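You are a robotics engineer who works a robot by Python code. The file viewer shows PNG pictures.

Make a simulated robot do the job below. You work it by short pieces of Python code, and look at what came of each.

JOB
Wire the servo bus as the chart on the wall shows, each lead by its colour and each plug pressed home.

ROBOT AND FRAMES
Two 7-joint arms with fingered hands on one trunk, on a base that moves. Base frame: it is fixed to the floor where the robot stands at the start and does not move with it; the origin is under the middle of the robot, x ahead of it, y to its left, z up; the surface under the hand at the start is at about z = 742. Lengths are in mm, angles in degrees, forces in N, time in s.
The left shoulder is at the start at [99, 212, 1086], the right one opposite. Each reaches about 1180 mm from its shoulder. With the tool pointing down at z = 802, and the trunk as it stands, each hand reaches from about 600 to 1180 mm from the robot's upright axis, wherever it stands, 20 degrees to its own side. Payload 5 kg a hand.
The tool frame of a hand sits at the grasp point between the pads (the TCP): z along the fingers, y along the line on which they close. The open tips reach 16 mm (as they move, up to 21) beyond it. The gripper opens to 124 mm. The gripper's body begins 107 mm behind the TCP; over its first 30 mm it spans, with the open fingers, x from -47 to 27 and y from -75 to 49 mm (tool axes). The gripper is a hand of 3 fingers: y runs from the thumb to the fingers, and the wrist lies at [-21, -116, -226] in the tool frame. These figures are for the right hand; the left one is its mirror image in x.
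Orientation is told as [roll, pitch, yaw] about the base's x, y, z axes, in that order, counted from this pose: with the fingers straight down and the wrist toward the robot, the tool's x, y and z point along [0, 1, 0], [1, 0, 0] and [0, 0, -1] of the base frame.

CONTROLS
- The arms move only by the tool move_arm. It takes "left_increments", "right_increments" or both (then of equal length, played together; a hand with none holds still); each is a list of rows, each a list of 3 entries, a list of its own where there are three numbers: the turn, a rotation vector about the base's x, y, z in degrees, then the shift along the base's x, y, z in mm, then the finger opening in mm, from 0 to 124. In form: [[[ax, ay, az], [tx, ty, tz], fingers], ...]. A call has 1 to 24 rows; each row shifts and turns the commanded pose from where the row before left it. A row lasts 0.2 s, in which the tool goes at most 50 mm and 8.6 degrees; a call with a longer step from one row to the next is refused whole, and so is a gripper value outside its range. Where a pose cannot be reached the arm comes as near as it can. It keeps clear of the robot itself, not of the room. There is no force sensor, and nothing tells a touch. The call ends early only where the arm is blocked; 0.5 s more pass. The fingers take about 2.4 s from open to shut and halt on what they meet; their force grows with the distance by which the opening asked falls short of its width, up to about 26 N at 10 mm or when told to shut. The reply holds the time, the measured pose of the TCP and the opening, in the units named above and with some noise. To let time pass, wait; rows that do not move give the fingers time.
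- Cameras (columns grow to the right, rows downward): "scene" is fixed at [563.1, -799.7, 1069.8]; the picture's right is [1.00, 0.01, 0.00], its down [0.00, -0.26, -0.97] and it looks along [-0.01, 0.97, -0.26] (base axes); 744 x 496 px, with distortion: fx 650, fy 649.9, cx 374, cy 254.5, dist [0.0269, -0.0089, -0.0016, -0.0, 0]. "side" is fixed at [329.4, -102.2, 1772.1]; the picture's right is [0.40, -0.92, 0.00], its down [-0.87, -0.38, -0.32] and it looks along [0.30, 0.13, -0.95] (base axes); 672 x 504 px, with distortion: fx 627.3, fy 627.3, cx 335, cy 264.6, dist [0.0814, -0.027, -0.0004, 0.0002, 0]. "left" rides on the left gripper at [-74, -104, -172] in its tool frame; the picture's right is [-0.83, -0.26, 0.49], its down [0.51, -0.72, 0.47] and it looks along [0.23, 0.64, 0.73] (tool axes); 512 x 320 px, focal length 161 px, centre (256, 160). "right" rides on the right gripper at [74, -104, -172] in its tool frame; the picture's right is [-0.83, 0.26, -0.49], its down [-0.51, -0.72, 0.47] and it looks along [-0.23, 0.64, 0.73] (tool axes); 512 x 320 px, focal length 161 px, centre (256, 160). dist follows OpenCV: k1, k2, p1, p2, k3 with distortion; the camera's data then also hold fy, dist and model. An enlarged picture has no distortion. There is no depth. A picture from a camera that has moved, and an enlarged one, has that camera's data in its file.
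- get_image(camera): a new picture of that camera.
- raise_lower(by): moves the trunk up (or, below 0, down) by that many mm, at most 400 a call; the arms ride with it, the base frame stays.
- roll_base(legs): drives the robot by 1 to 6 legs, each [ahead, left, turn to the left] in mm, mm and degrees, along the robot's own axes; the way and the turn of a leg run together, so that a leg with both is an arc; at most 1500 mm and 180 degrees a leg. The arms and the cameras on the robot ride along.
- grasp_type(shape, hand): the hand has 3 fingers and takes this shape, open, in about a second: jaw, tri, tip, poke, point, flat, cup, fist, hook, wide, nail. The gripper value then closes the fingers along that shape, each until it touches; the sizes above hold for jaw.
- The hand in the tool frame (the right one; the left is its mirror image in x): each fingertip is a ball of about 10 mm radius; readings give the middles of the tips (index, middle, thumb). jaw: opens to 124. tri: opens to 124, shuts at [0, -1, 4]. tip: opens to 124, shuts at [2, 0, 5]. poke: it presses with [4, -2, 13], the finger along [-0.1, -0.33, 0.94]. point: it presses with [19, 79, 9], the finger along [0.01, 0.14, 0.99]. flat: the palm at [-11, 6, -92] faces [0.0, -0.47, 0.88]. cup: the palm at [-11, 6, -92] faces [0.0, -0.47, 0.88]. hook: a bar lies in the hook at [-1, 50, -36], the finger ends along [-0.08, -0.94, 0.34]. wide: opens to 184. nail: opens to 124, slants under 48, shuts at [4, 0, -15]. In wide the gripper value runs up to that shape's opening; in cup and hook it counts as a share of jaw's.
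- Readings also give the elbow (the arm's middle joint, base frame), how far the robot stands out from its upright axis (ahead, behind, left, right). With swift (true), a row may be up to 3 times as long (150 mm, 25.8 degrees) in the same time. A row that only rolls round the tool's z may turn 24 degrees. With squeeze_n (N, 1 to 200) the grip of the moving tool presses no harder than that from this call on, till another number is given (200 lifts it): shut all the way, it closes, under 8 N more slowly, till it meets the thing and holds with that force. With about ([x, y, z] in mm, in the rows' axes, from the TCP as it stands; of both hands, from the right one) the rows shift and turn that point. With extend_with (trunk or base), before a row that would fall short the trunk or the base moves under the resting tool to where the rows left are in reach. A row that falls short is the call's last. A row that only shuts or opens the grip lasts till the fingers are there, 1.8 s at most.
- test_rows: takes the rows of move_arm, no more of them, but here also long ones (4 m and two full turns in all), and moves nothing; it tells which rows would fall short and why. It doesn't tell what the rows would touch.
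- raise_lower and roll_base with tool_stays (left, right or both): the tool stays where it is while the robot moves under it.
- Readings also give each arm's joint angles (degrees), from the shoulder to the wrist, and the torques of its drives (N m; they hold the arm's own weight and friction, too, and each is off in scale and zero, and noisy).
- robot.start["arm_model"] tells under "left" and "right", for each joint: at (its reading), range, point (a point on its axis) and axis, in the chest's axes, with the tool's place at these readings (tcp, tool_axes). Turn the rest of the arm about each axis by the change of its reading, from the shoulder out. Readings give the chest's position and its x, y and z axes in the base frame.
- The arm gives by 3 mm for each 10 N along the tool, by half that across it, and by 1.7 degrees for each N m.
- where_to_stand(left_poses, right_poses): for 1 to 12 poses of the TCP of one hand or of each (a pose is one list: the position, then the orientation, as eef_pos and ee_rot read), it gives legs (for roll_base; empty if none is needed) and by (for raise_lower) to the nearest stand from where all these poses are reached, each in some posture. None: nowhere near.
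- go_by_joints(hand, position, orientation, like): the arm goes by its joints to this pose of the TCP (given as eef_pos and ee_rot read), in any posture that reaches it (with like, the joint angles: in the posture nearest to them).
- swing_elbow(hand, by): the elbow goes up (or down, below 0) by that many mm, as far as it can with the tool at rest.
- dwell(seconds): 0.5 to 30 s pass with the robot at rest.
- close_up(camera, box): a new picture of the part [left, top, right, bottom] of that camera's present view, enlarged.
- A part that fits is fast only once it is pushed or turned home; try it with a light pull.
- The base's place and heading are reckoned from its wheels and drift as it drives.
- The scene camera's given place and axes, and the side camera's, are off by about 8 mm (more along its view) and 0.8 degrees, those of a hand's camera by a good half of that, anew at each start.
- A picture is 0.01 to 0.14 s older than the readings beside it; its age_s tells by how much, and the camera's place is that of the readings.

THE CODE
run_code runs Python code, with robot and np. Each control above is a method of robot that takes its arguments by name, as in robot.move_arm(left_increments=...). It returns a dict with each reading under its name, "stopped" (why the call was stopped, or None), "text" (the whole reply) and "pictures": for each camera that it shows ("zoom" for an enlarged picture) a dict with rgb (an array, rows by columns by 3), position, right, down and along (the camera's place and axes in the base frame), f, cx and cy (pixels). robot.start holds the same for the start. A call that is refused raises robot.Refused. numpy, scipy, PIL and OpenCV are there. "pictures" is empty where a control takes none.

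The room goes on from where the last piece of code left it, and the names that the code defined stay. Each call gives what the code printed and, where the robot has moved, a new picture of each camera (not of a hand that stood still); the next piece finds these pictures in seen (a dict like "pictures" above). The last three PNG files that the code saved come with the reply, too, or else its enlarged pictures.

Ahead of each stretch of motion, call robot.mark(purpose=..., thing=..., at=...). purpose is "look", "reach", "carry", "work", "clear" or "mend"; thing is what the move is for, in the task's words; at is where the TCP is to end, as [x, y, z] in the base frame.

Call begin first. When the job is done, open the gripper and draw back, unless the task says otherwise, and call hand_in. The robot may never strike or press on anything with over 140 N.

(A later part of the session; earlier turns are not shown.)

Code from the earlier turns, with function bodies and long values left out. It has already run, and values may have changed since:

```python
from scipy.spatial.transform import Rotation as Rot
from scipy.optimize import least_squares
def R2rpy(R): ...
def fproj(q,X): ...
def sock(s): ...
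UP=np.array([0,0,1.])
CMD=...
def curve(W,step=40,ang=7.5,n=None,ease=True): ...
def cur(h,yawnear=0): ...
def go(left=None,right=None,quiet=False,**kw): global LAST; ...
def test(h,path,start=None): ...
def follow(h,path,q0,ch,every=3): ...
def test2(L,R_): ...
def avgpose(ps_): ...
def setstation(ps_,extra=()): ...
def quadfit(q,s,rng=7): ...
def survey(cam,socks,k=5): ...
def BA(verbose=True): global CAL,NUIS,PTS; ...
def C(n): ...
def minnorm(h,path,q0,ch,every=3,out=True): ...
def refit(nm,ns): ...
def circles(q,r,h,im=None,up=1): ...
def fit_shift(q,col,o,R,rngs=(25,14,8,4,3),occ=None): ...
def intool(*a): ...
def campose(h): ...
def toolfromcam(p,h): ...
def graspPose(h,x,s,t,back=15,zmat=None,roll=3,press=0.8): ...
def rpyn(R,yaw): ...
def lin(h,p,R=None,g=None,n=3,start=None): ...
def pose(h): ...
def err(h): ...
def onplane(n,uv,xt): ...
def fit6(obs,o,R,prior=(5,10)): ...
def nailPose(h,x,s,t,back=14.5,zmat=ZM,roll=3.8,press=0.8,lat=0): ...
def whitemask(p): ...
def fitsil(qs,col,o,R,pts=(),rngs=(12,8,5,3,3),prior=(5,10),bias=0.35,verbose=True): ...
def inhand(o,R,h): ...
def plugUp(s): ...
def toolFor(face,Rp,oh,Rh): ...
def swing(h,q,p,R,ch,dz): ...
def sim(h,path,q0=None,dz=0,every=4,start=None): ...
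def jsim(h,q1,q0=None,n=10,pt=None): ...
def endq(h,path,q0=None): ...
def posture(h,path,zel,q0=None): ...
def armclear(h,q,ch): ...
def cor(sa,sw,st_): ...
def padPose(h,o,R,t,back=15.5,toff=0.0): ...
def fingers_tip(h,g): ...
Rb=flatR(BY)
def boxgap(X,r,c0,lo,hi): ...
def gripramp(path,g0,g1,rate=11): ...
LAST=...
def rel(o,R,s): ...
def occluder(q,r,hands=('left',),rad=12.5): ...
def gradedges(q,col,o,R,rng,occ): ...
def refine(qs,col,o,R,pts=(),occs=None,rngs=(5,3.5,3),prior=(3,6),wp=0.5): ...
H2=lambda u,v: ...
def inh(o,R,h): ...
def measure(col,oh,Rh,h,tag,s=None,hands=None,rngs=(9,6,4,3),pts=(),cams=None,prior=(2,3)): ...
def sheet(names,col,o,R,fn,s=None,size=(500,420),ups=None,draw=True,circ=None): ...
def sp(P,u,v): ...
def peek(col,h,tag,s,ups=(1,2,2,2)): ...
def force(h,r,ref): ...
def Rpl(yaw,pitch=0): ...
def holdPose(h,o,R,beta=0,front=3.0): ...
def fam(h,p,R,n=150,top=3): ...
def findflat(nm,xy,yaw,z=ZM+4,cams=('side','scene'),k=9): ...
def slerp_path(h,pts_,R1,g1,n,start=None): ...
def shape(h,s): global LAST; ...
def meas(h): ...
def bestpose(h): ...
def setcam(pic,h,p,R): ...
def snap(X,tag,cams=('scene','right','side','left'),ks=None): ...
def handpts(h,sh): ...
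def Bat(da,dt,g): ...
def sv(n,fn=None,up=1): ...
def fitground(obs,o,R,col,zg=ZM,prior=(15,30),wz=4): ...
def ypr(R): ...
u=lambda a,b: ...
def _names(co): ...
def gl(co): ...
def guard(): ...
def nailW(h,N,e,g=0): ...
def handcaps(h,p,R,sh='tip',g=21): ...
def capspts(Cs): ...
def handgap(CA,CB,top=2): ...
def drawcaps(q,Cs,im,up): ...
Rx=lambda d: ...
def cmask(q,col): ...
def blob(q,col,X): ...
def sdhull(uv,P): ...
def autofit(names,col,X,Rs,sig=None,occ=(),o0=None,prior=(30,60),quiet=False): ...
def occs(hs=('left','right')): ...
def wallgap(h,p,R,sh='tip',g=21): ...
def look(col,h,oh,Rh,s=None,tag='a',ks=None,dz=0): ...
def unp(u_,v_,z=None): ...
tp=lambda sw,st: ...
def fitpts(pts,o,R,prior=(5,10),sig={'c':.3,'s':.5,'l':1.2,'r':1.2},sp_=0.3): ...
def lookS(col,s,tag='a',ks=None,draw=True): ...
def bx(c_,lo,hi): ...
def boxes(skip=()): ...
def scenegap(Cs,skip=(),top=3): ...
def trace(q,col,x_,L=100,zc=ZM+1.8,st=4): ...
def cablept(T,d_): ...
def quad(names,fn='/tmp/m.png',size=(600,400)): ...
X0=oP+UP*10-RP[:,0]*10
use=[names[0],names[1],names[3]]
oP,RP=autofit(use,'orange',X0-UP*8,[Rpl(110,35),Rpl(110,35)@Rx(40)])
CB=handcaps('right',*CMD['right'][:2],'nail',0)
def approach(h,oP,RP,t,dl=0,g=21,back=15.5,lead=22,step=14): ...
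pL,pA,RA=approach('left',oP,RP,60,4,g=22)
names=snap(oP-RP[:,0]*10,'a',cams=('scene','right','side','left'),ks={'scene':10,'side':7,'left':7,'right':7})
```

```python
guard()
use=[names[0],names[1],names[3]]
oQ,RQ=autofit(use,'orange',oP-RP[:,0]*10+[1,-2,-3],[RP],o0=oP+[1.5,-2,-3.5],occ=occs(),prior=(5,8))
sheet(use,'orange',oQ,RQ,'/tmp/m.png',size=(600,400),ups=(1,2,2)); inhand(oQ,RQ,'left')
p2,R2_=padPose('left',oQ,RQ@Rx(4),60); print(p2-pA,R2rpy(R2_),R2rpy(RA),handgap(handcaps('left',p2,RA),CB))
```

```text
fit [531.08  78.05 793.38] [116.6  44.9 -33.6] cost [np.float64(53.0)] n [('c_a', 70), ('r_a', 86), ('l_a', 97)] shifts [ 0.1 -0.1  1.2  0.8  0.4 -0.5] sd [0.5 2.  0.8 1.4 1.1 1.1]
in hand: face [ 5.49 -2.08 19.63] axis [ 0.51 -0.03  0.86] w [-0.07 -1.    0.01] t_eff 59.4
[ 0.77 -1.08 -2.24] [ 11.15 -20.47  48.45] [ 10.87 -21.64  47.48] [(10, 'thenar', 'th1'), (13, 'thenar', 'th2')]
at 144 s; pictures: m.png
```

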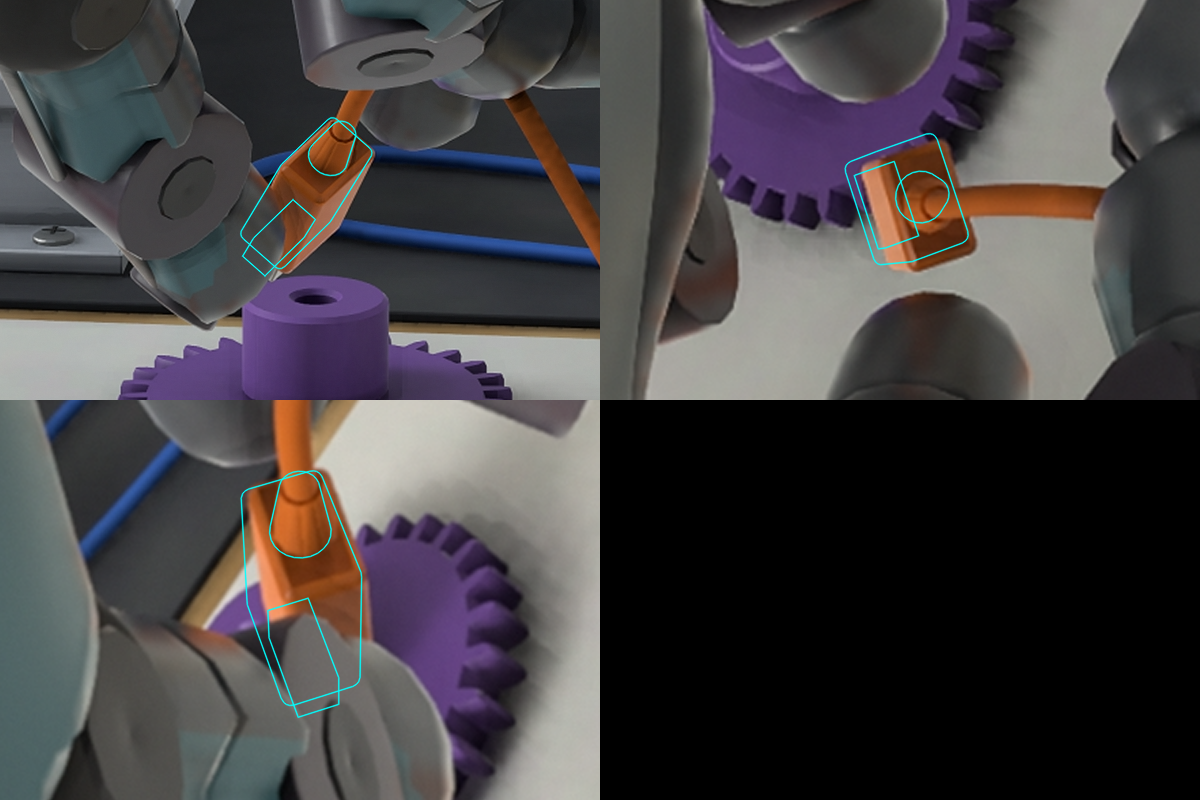

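```python
guard()
p2=pA-RQ[:,2]*3.8+RQ[:,0]*1.2-RA[:,1]*0.8
print(test('left',[(p2,RA,22)]).split('\n')[0],handgap(handcaps('left',p2,RA),CB))
robot.mark(purpose='reach',thing='orange plug',at=p2.round().tolist())
r=go(left=[(p2,RA,22),(p2,RA,0)],squeeze_n=15)
names=snap(oQ-RQ[:,0]*10,'a',cams=('scene','right','side','left'),ks={'scene':10,'side':7,'left':7,'right':7})
sheet([names[0],names[1],names[3]],'orange',oQ,RQ,'/tmp/m.png',size=(600,400),ups=(1,2,2),draw=False)
```

```text
every row is in reach [(8, 'thenar', 'th1'), (12, 'thenar', 'th2')]
left t 145.9 [537.3  69.6 807.9] [10.7, -21.7, 47.6] err [0.77 2.07 0.18] [-0.06 -0.15  0.06] w 11.2 [[-3.0, 13.3, 4.5], [12.9, -4.2, -64.7], [1.7, -14.4, 3.1]]
   q [120.4, 7.9, -128.7, 119.3, 65.5, -115.0, 162.8] elbow [550.3, 248.7, 1227.8] tq [36.4, -1.78, 14.22, -1.03, -0.3, -2.36, -0.45]
at 146 s; pictures: scene, left, side, m.png
```

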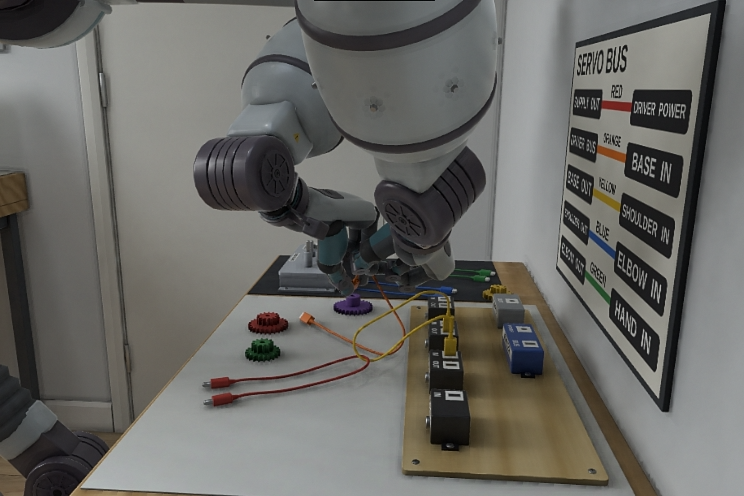

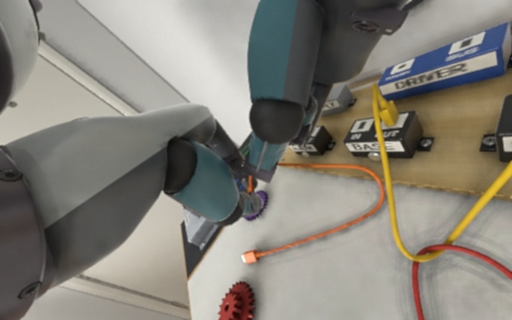

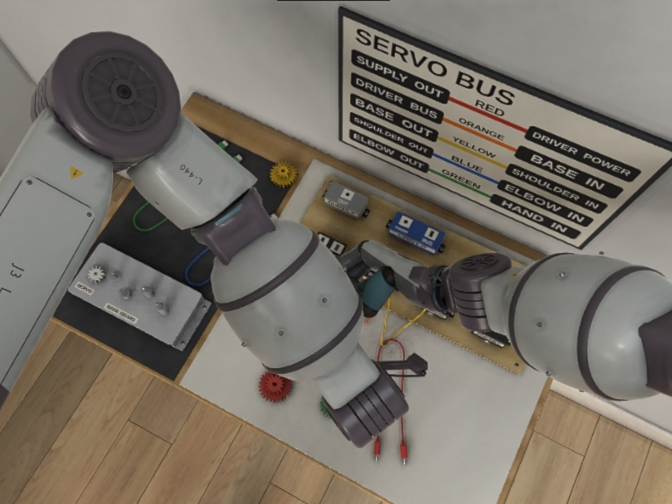

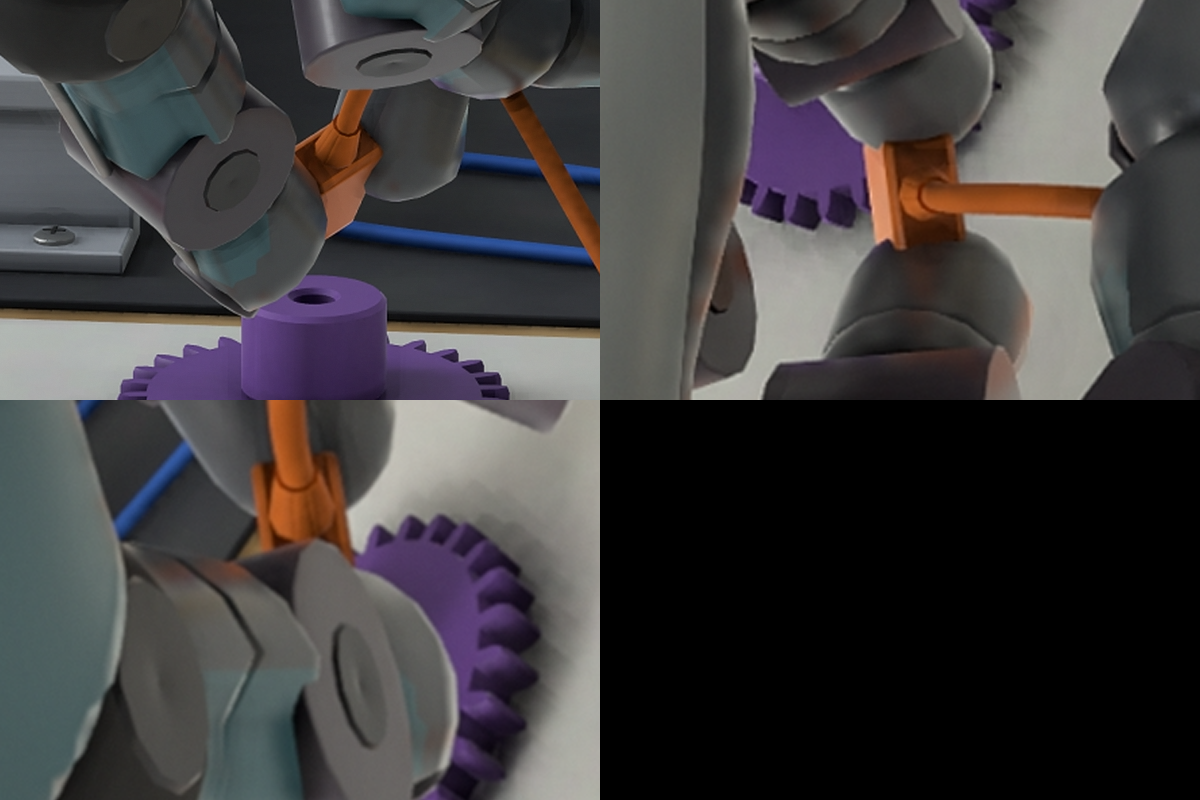

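```python
guard()
pts=[sp(cor(-1,-1,1),888,143),sp(cor(-1,-1,-1),951,136),sp(cor(-1,1,-1),964,238),sp(cor(-1,1,1),899,249),sp(cor(1,-1,1),866,146),sp(cor(1,1,1),877,245),sp(cor(-1,-1,1),252,467),sp(cor(-1,-1,-1),336,452),sp(cor(-1,-1,-1),381,150),sp(cor(-1,1,1),297,150)]
oQ,RQ=fitpts(pts,oQ,RQ,prior=(2,8)); print(oQ,ypr(RQ)); oh,Rh=inhand(oQ,RQ,'left')
pH,RH=toolFor(sock('BI')+UP*22,plugUp(-1),oh,Rh); eH=rpyn(RH,0); print(pH,eH)
c0=cur('right',35); c0[6]=16
pR=[(CMD['right'][0],CMD['right'][1],16)]+curve([c0,[*(c0[:3]+[8,-28,38]),50,18,35,16],[580,-110,915,25,6,35,16],[560,-165,905,8,0,35,16]],step=36)
pL=[tuple(CMD['left'])]*5+curve([cur('left',40),[560,62,835,0,-15,34,0],[620,20,850,-20,-4,6,0],[*(pH+[-6,4,14]),*eH,0],[*pH,*eH,0]],step=26,ang=7)
print(len(pL),len(pR),test2(pL,pR))
def gaps(pL,pR,shL='tip',shR='nail'): return [handgap(handcaps('left',*pL[min(i,len(pL)-1)][:2],shL,max(pL[min(i,len(pL)-1)][2],10)),handcaps('right',*pR[min(i,len(pR)-1)][:2],shR,max(pR[min(i,len(pR)-1)][2],10)),1)[0][0] for i in range(max(len(pL),len(pR)))]
print(gaps(pL,pR)); print([scenegap(handcaps('left',p_,R_,'tip',10),top=1)[0][0] for p_,R_,g_ in pL]); fam('left',pH,RH)
```

```text
res mm [-0.1 -0.2 -0.  -0.4  0.   0.3  0.1  0.1 -0.1 -0.1  0.   0.2  0.2 -0.2 -0.3  0.2  0.4 -0.  -1.3  0.1] shifts [ 0.3  0.6  0.3  0.3  0.1 -0.1] sd [0.6 1.3 0.6 0.9 0.8 0.8]
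[533.52  77.89 794.28] [112.4  46.1 -25.3]
in hand: face [ 6.32  0.25 16.03] axis [0.47 0.01 0.88] w [ 0.12 -0.99 -0.05] t_eff 62.0
[657.99 -13.11 816.82] [-28.04   0.39   3.47]
18 10 right hand would fall short: row 6, 7, 8, 9, 10 (row 6: joint 3, 7 at its end (1 is at the shoulder); short by 19.0 mm and 5.0 degrees; another posture of the arm reaches the last pose; with extend_with the robot looks for a place from which the rows are in reach)
left fingertips at the last pose, as now bent (base frame): [[671.0, -17.0, 814.0], [652.0, 29.0, 868.0], [643.0, -14.0, 814.0]]
right fingertips at the last pose, as now bent (base frame): [[561.0, -158.0, 919.0], [569.0, -185.0, 970.0], [550.0, -170.0, 920.0]]
[4, 7, 23, 46, 30, 24, 41, 65, 84, 102, 117, 131, 143, 145, 137, 128, 124, 122]
[46, 46, 46, 46, 46, 51, 60, 68, 75, 71, 68, 65, 63, 62, 59, 39, 22, 17]
    24 [ 62.  37. -54. 120.  25. -68.  78.] [315. 477. 913.] [ 536.  105. 1007.]
    10 [  82.   44.  -78.  120. -153.   60.  -85.] [ 376.  518. 1020.] [ 536.  105. 1007.]
at 146 s; pictures: scene, side
```

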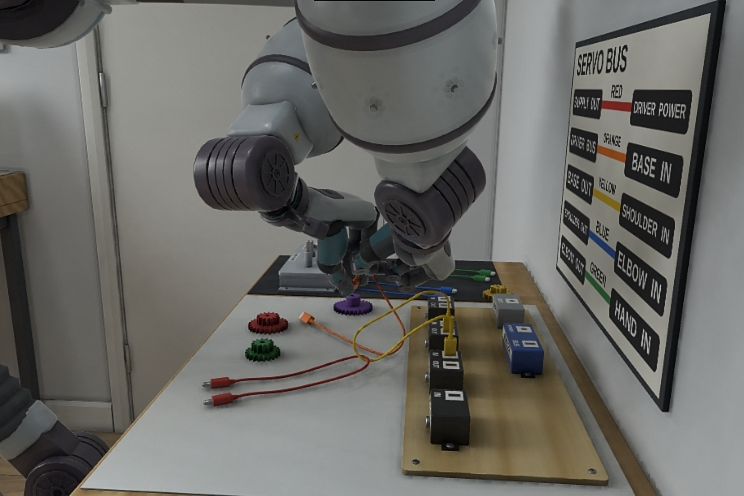

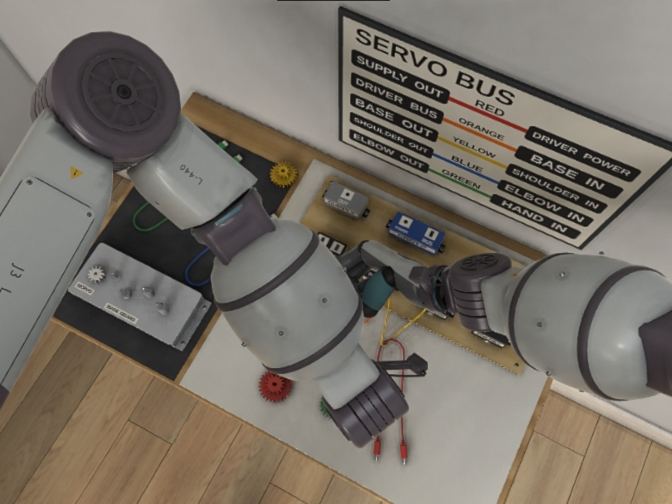

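```python
guard()
first=[(CMD['right'][0],CMD['right'][1],16)]
cands={'a':[[*(c0[:3]+[6,-30,32]),54,19,33,16],[570,-70,885,48,-2,10,16],[600,-150,890,22,-6,22,16],[610,-200,880,8,0,42,16]],
'b':[[*(c0[:3]+[6,-30,32]),54,19,33,16],[575,-80,885,45,5,25,16],[600,-150,890,25,-8,32,16],[610,-200,880,8,-4,45,16]],
'c':[[*(c0[:3]+[6,-30,32]),55,21,35,16],[580,-90,885,55,15,35,16],[610,-190,880,45,10,40,16]],
'd':[[*(c0[:3]+[6,-30,32]),55,21,35,16],[580,-90,885,45,15,45,16],[610,-190,880,20,10,60,16]]}
for k_,W in cands.items():
    pR=first+curve([c0]+W,step=36); print(k_,len(pR),test('right',pR).split('\n')[0][:170],gaps(pL,pR)[:9])
```

```text
a 15 every row is in reach [4, 8, 23, 31, 18, 9, 16, 47, 79]
b 13 right hand would fall short: row 9, 10 (row 9: joint 3, 7 at its end (1 is at the shoulder); short by 9.0 mm and 4.0 degrees; another posture of the arm reaches the last  [4, 7, 22, 30, 17, 23, 52, 82, 113]
c 9 every row is in reach [4, 8, 27, 38, 24, 42, 87, 137, 170]
d 11 every row is in reach [4, 8, 25, 42, 29, 41, 75, 113, 147]
at 146 s; pictures: scene, side
```

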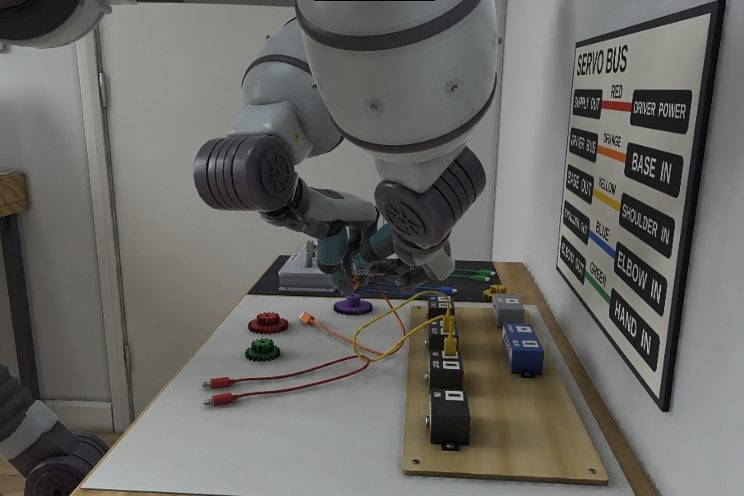

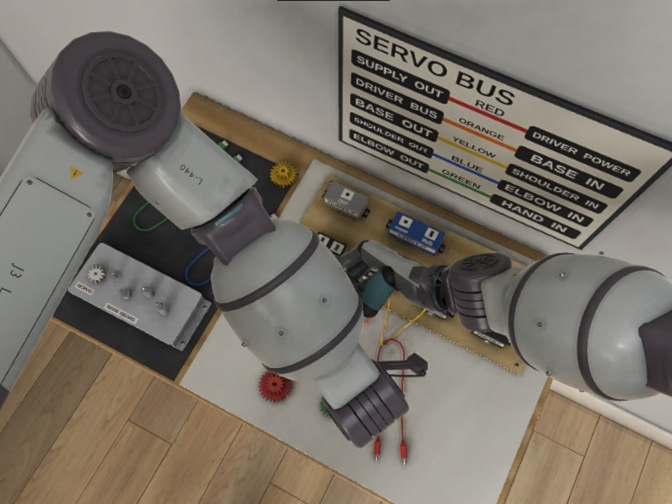

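```python
guard()
pR=first+curve([c0,[*(c0[:3]+[8,-45,34]),55,20,34,16],[585,-125,885,47,-2,12,16],[610,-195,885,18,-4,22,16]],step=36)
pL=[tuple(CMD['left'])]*4+curve([cur('left',40),[552,66,828,2,-14,34,0],[620,20,850,-20,-4,10,0],[*(pH+[-6,4,14]),*eH,0],[*pH,*eH,0]],step=26,ang=7)
print(len(pL),len(pR),test2(pL,pR).split('\n')[:2]); print(gaps(pL,pR)); print([scenegap(handcaps('right',p_,R_,'nail',16),top=1)[0][0] for p_,R_,g_ in pR])
qs=np.array(LAST['left_joint angles']); qs[5]=-114; sim('left',pL[5:],q0=qs,every=3)
```

```text
16 13 ['every row is in reach', 'left fingertips at the last pose, as now bent (base frame): [[671.0, -17.0, 814.0], [652.0, 29.0, 868.0], [643.0, -14.0, 814.0]]']
[4, 10, 27, 32, 30, 45, 69, 103, 139, 161, 168, 175, 182, 169, 162, 163]
[34, 39, 42, 48, 63, 65, 72, 84, 89, 94, 98, 101, 103]
0 [543.  67. 820.] [ 124.   11. -130.  126.   57. -108.  159.] elb [ 547.  279. 1265.] wr [ 410.  -50. 1002.] (189, 241)
3 [567.  59. 837.] [ 130.   20. -134.  133.   39.  -92.  152.] elb [ 525.  353. 1309.] wr [ 412.   23. 1035.] (222, 268)
6 [608.  29. 849.] [ 133.   30. -136.  131.   24.  -69.  145.] elb [ 492.  427. 1322.] wr [ 457.   81. 1047.] (211, 281)
9 [654. -11. 827.] [ 129.   33. -134.  121.   18.  -44.  143.] elb [ 483.  453. 1289.] wr [ 532.  107. 1017.] (168, 243)
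10 [658. -13. 817.] [ 128.   33. -134.  119.   17.  -44.  143.] elb [ 486.  449. 1281.] wr [ 536.  105. 1007.] (157, 239)
worst (table, wall, joint) [157. 239.   7.]
at 146 s; pictures: scene, side
```

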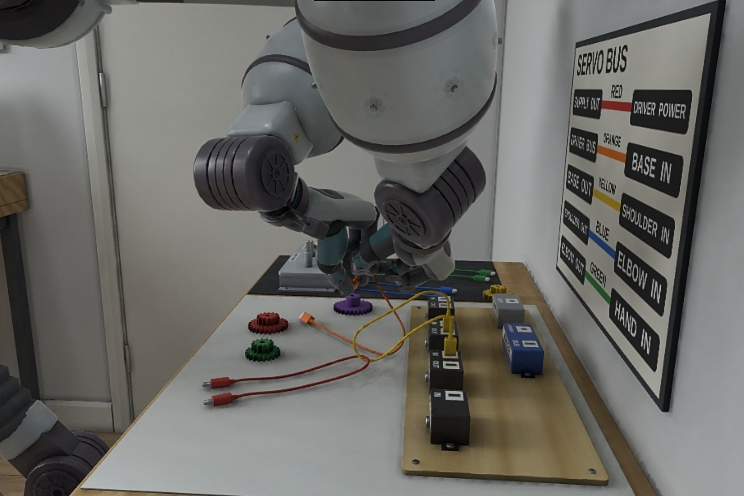

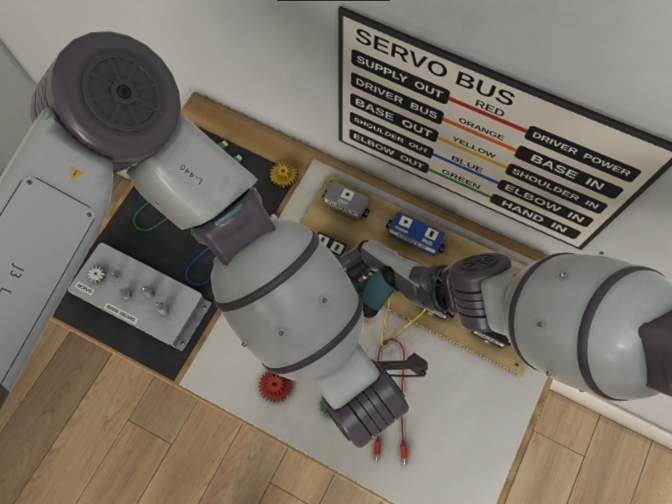

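```python
guard()
pR[0]=(pR[0][0],pR[0][1],12)
robot.mark(purpose='carry',thing='orange plug to BASE IN',at=pH.round().tolist())
r=go(left=pL,right=pR)
names,o,R=look('orange','left',oh,Rh,'BI')
```

```text
left t 150.3 [657.7 -12.3 817.7] [-28.2, 0.2, 3.3] err [-0.29  0.81  0.88] [-0.15 -0.2  -0.17] w 10.2 [[-3.0, 13.3, 4.5], [12.5, -2.6, -71.5], [-0.1, -14.4, 3.7]]
   q [118.4, 39.1, -121.6, 119.8, 20.9, -47.4, 129.2] elbow [463.0, 489.7, 1215.9] tq [35.62, -2.22, 18.16, -0.16, -0.99, -0.55, -0.6]
right t 150.3 [ 609.1 -193.8  883.2] [18.1, -4.0, 21.6] err [-0.9  1.2 -1.8] [ 0.09  0.04 -0.39] w 14.6 [[5.3, 18.5, -14.2], [-12.7, -3.6, -56.7], [2.9, -19.3, -17.6]]
   q [147.3, 61.8, -147.1, 125.5, 44.1, -18.2, 76.0] elbow [300.2, -623.0, 1327.6] tq [25.87, -10.52, 14.2, 1.95, -0.44, 0.69, 0.09]
at 152 s; pictures: scene, right, left, side, m.png
```

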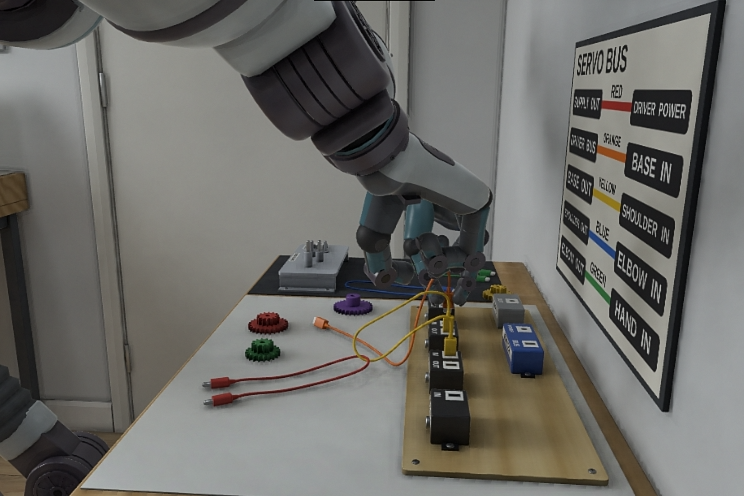

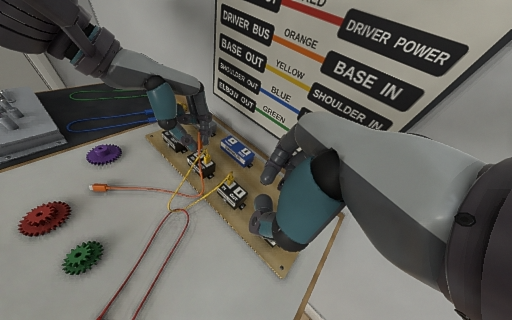

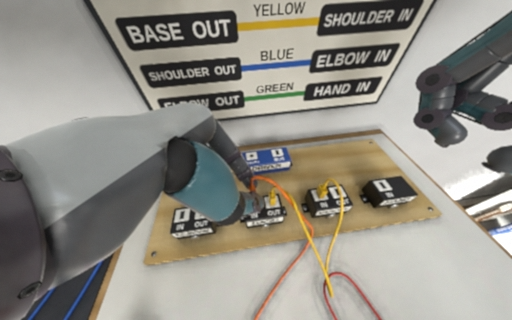

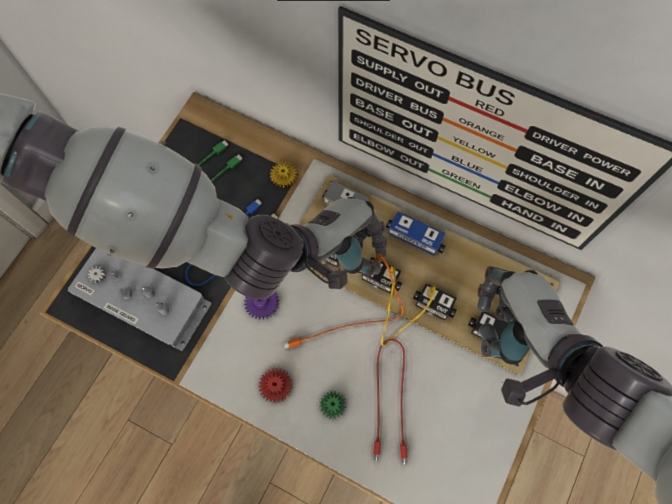

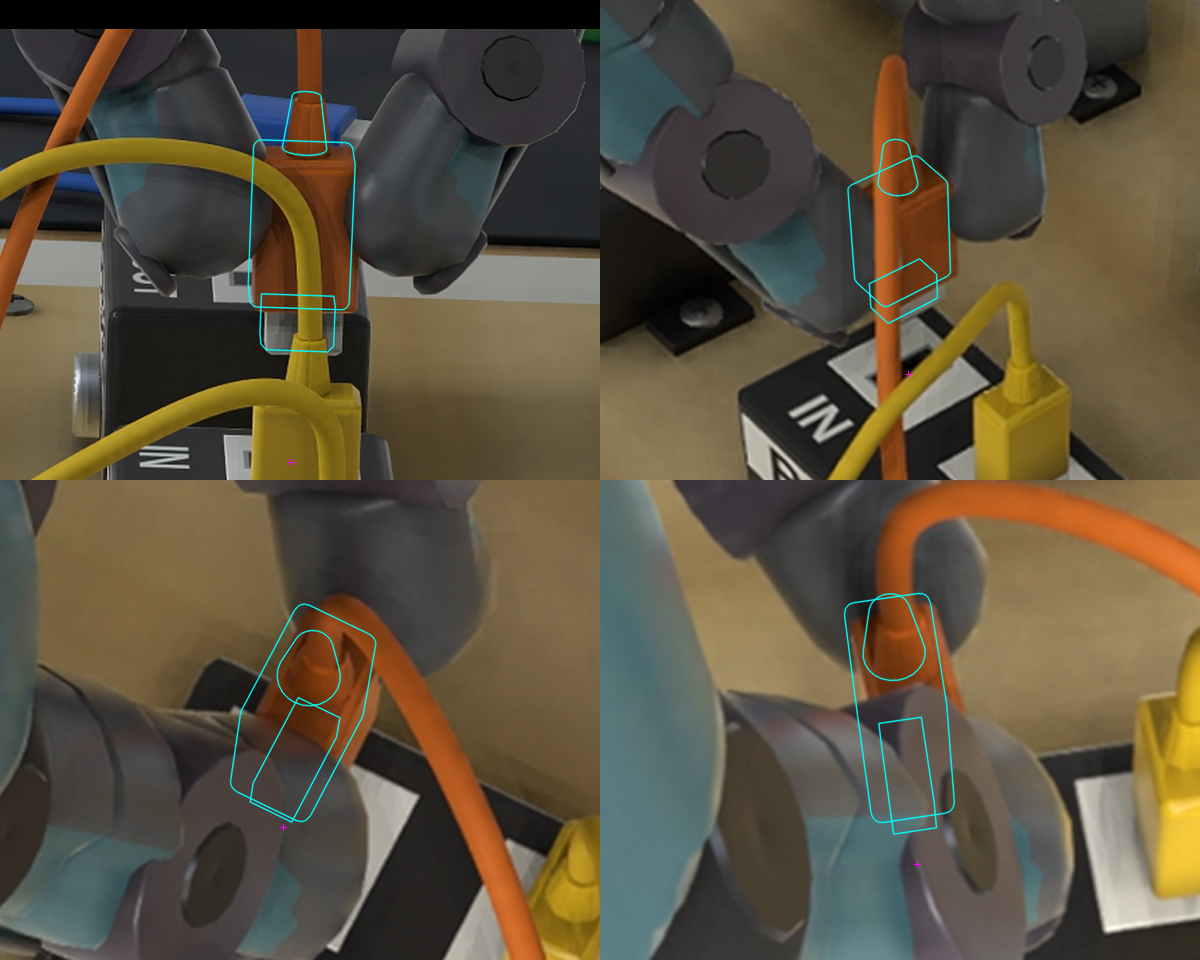

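```python
sheet(names,'orange',o,R,'/tmp/m.png','BI',size=(700,600),ups=(2,4,3,3),draw=False)
```

```text
at 152 s; pictures: m.png
```

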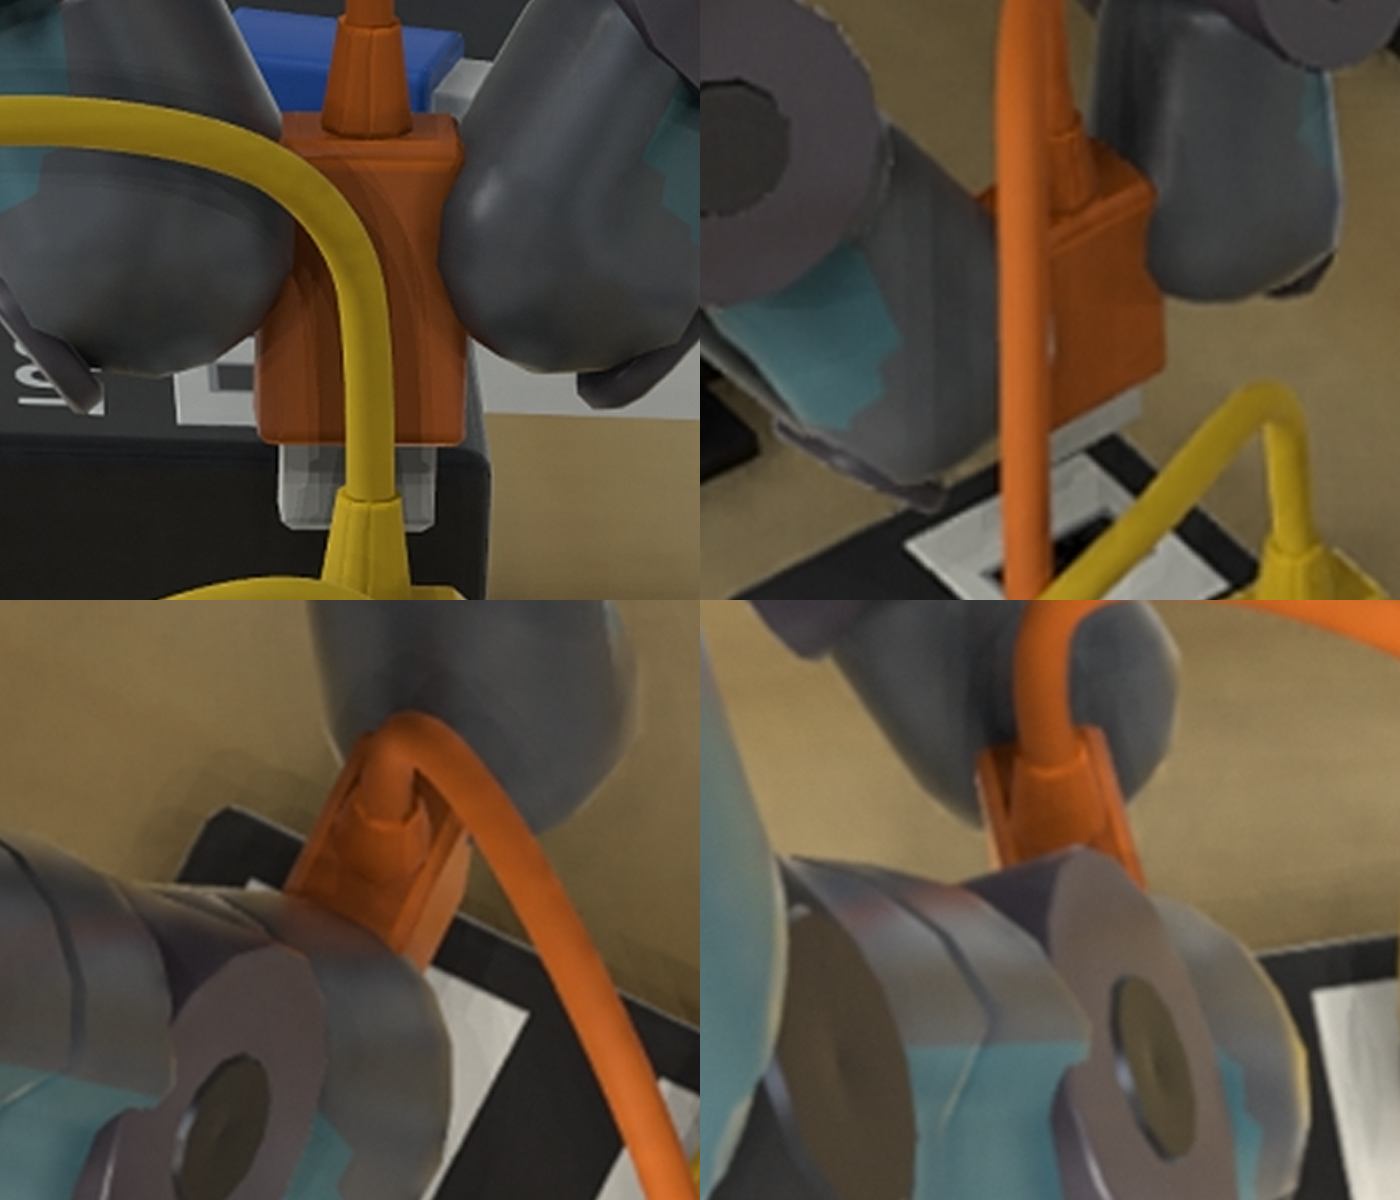

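```python
guard()
def plate(s_,sx,sy,u_,v_):
    q,_,uv=sp(None,u_,v_); return (q,sock(s_)+Rb@np.array([8.4*sx,9.3*sy,0]),uv)
def fitpts(pts,o,R,prior=(5,10),sig={'c':.3,'s':.5,'l':1.2},sp_=0.25,anch=()):
    cams=[]
    for q,_,_ in list(pts)+list(anch):
        if not any(q is c_ for c_ in cams): cams.append(q)
    sg=np.repeat([sig['c'] if c_['position'][1]<-780 else sig['s'] if c_['position'][2]>1700 else sig['l'] for c_ in cams],2)
    def f(x_):
        Rr=Rot.from_rotvec(np.radians(x_[3:6])).as_matrix()@R; r_=[]
        for q,X_,uv in [(q,o+x_[:3]+Rr@np.array(P,float),uv) for q,P,uv in pts]+list(anch):
            i=[j for j,c_ in enumerate(cams) if c_ is q][0]; s_=q['f']/((o-q['position'])@q['along'])
            r_.append(((fproj(q,X_)[0]-uv)/s_+x_[6+2*i:8+2*i])/sp_)
        return np.r_[np.concatenate(r_),x_[:3]/prior[0],x_[3:6]/prior[1],x_[6:]/sg]
    s1=least_squares(f,np.zeros(6+2*len(cams)),loss='soft_l1',f_scale=1.2); x_=s1.x
    print('res mm',(s1.fun[:2*(len(pts)+len(anch))]*sp_).round(1),'shifts',x_[6:].round(1),'sd',np.sqrt(np.diag(np.linalg.inv(s1.jac.T@s1.jac)))[:6].round(1))
    return o+x_[:3],Rot.from_rotvec(np.radians(x_[3:6])).as_matrix()@R
BT=(-27.3,0,0)
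pts=[sp(cor(1,1,-1),259,439),sp(cor(1,-1,-1),460,442),sp(cor(-1,-1,-1),460,150),sp(cor(-1,-1,1),454,118),sp(tp(1,-1),284,526),sp(tp(-1,-1),431,528),sp(BT,370,22),
sp(cor(1,-1,-1),1162,369),sp(cor(-1,-1,-1),1149,190),sp(cor(-1,1,1),980,195),sp(tp(-1,-1),1139,413),sp(cor(-1,-1,1),368,738),sp(BT,388,812),sp(cor(-1,-1,1),982,753),sp(cor(-1,-1,-1),1098,731),sp(BT,1045,758)]
an=[plate('BI',-1,1,905,545),plate('BI',1,1,1083,455),plate('BI',1,-1,1230,585),plate('BI',1,-1,527,1014),plate('BO',1,1,1312,991)]
o1,R1=fitpts(pts,o,R,anch=an); rel(o1,R1,'BI'); oh,Rh=inhand(o1,R1,'left')
```

```text
res mm [ 0.4  0.  -0.4  0.  -0.   0.   0.1 -0.4  0.3  0.1 -0.2  0.2 -0.3 -0.1  0.1 -0.2  0.6 -0.  -1.6  0.2 -0.3  0.5  0.2 -0.2  0.  -0.1 -0.2 -0.5 -0.   0.   0.1
  0.1  0.3 -0.1  0.1 -0.1 -0.1 -0.1 -0.2  0.2  0.1  0.1] shifts [ 0.2  0.   0.3 -0.2  0.1  0.3 -0.4  1.5] sd [0.3 0.4 0.3 0.8 0.5 1.3]
tip-socket [ 0.77 -0.22 15.48] axis [ 0.02  0.03 -1.  ] tilt deg [1.41 1.63] yaw -0.8
in hand: face [ 6.    0.81 16.45] axis [0.49 0.03 0.87] w [ 0.14 -0.99 -0.04] t_eff 60.5
at 152 s; pictures: none, as the robot has not moved
```

```python
guard()
S=sock('BI'); pI,RI=toolFor(S+UP*(6.3+3),plugUp(-1),oh,Rh)
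robot.mark(purpose='carry',thing='orange plug to BASE IN',at=pI.round().tolist())
r=go(left=lin('left',pI,RI,n=3)); ref=r['left_joint torques']
names,o,R=look('orange','left',oh,Rh,'BI',ks={'right':10})
```

```text
left t 152.7 [658.7 -10.9 804.6] [-29.6, 1.7, 4.3] err [0.88 1.31 0.31] [-0.1  -0.31  0.1 ] w 9.8 [[-3.0, 13.3, 4.5], [12.5, -2.6, -71.5], [-1.2, -14.2, 3.2]]
   q [116.5, 39.4, -121.4, 118.6, 20.4, -46.0, 130.7] elbow [461.8, 489.6, 1204.2] tq [35.8, -1.9, 18.03, -0.21, -0.92, -0.3, -0.66]
at 153 s; pictures: scene, left, side, m.png
```

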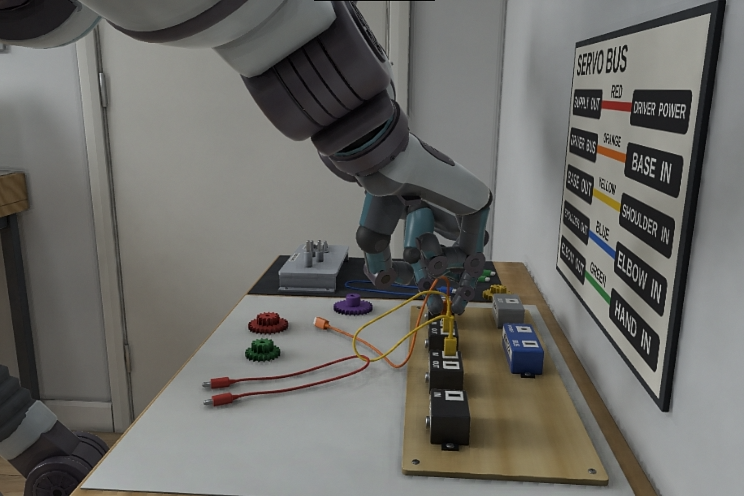

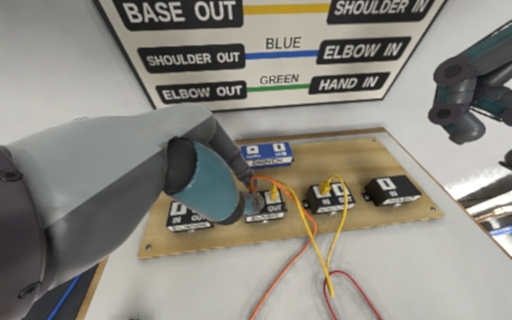

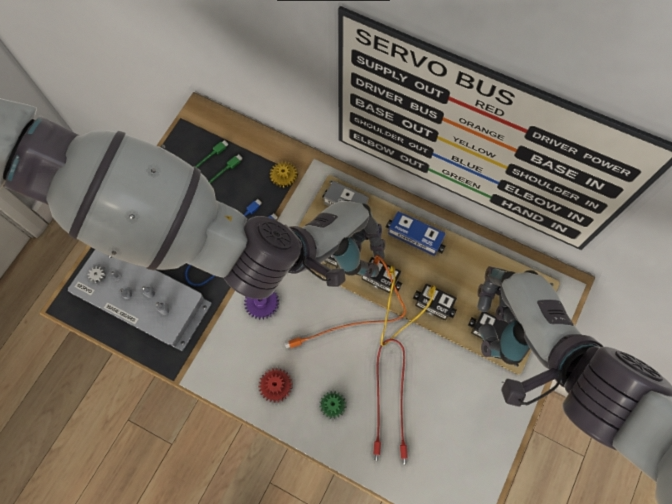

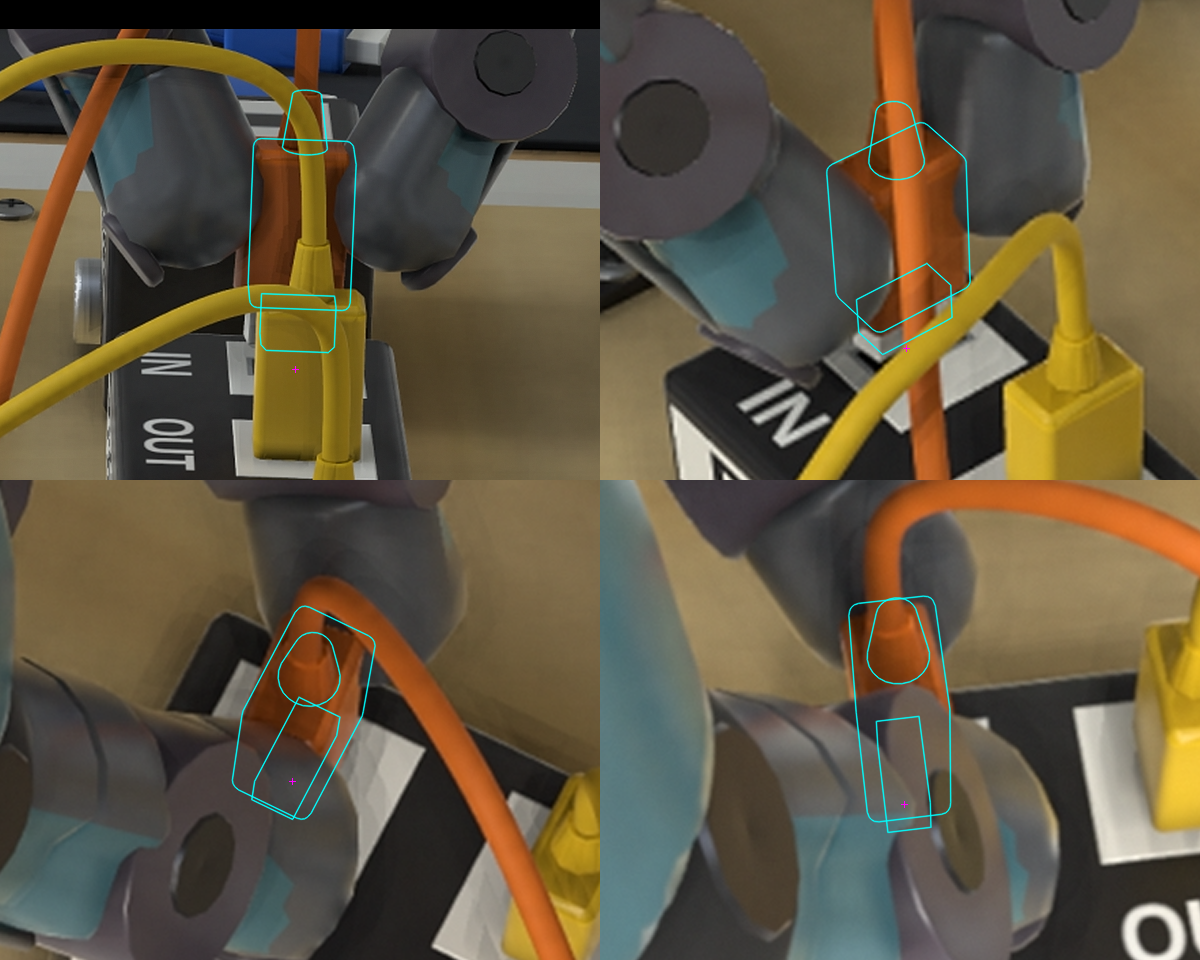

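```python
sheet(names,'orange',o+UP*-4,R,'/tmp/m.png','BI',size=(700,600),ups=(2,3,3,3),draw=False)
```

```text
at 153 s; pictures: m.png
```

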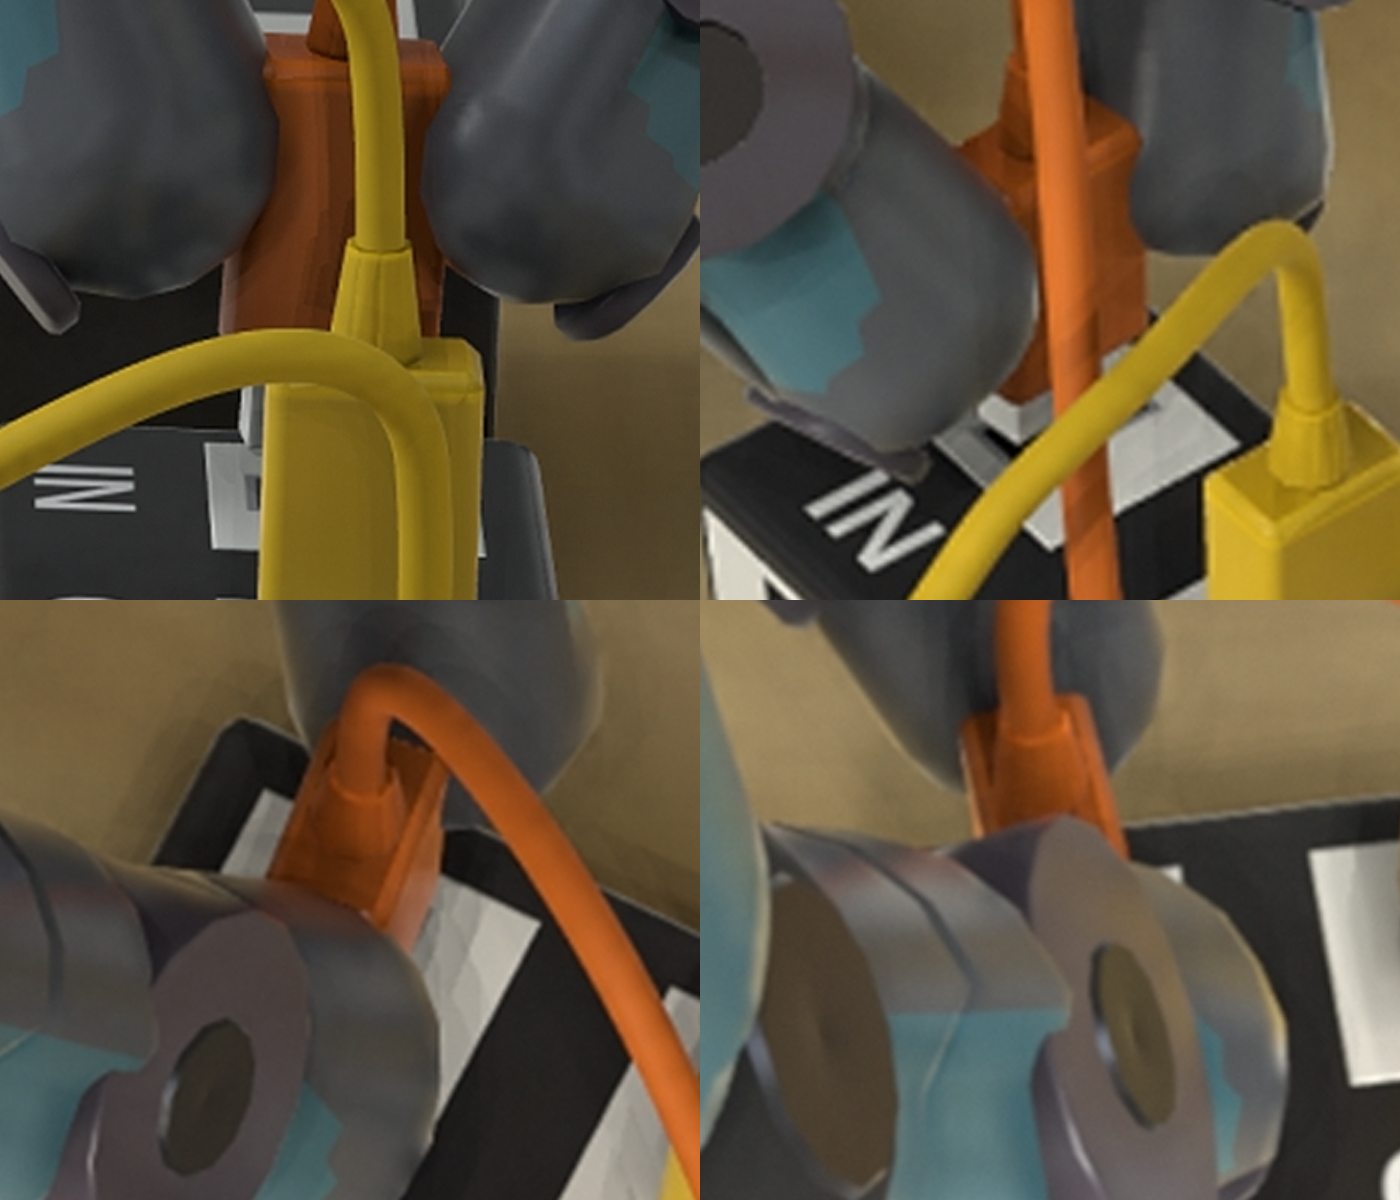

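```python
guard()
pts=[sp(cor(-1,-1,-1),446,75),sp(cor(-1,-1,1),435,43),sp(tp(1,1),243,440),sp(tp(1,-1),1017,444),sp(tp(1,1),982,412),sp(cor(1,1,-1),1018,401),sp(cor(-1,-1,-1),1138,140),sp(cor(-1,1,1),964,148),
sp(cor(-1,-1,1),336,724),sp(cor(-1,-1,-1),446,768),sp(cor(-1,1,-1),378,925),sp(BT,360,785),sp(cor(-1,-1,1),964,721),sp(cor(-1,-1,-1),1085,699),sp(BT,1030,730)]
an=[plate('BI',-1,1,935,440),plate('BI',-1,-1,1055,547),plate('BI',1,-1,1238,443),plate('BI',1,1,265,790),plate('BI',1,-1,540,923),plate('BI',-1,1,205,444),plate('BI',-1,-1,212,548),plate('BO',1,1,1310,852),plate('BO',-1,1,1350,1085)]
o1,R1=fitpts(pts,o,R,anch=an); rel(o1,R1,'BI'); _=inhand(o1,R1,'left')
```

```text
res mm [-0.1  0.2 -0.1 -0.1  0.1 -0.2  0.1 -0.   0.1  0.2 -0.3  0.2  0.5 -0.3 -1.9  0.3  0.1 -0.2  0.1 -0.1 -0.4  0.6  0.1 -0.1 -0.1 -0.1 -0.3  0.1  0.2 -0.2 -2.6
 -3.   0.1 -0.   0.5  0.   0.1  0.2 -0.2 -0.   0.   0.1  0.1 -0.   0.   0.2  0.1 -0. ] shifts [-0.   0.1  1.1 -0.2  0.1  0.  -0.3  0.3] sd [0.2 0.3 0.2 0.7 0.5 1.1]
tip-socket [-1.8   0.2   3.21] axis [-0.03 -0.01 -1.  ] tilt deg [-1.74 -0.4 ] yaw 3.2
in hand: face [ 6.33 -0.75 16.09] axis [0.49 0.   0.87] w [ 0.08 -1.   -0.04] t_eff 60.7
at 153 s; pictures: none, as the robot has not moved
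```

```python
guard()
oh,Rh=inhand(o1,R1,'left')
pF,RI=toolFor(S,plugUp(-1),oh,Rh)
robot.mark(purpose='work',thing='orange plug into BASE IN',at=pF.round().tolist())
r=go(left=[(pF+UP*8.5,RI,0),(pF+UP*5.5,RI,0),(pF+UP*2,RI,0)],squeeze_n=26); print(force('left',r,ref).round(1))
names,o,R=look('orange','left',oh,Rh,'BI',ks={'right':10})
```

```text
in hand: face [ 6.33 -0.75 16.09] axis [0.49 0.   0.87] w [ 0.08 -1.   -0.04] t_eff 60.7
left t 153.5 [658.9 -12.4 800.7] [-29.6, 0.2, 1.3] err [-0.12  0.28  3.88] [-0.28 -0.03  0.26] w 9.6 [[-3.9, 13.2, 4.8], [12.5, -2.6, -71.5], [0.2, -13.5, 3.0]]
   q [115.7, 39.7, -121.3, 117.7, 18.0, -43.6, 129.0] elbow [459.1, 495.4, 1202.9] tq [33.06, -2.28, 16.26, -0.67, -0.68, -0.37, -0.72]
[-0.6  1.2  4.7]
at 154 s; pictures: scene, left, side, m.png
```

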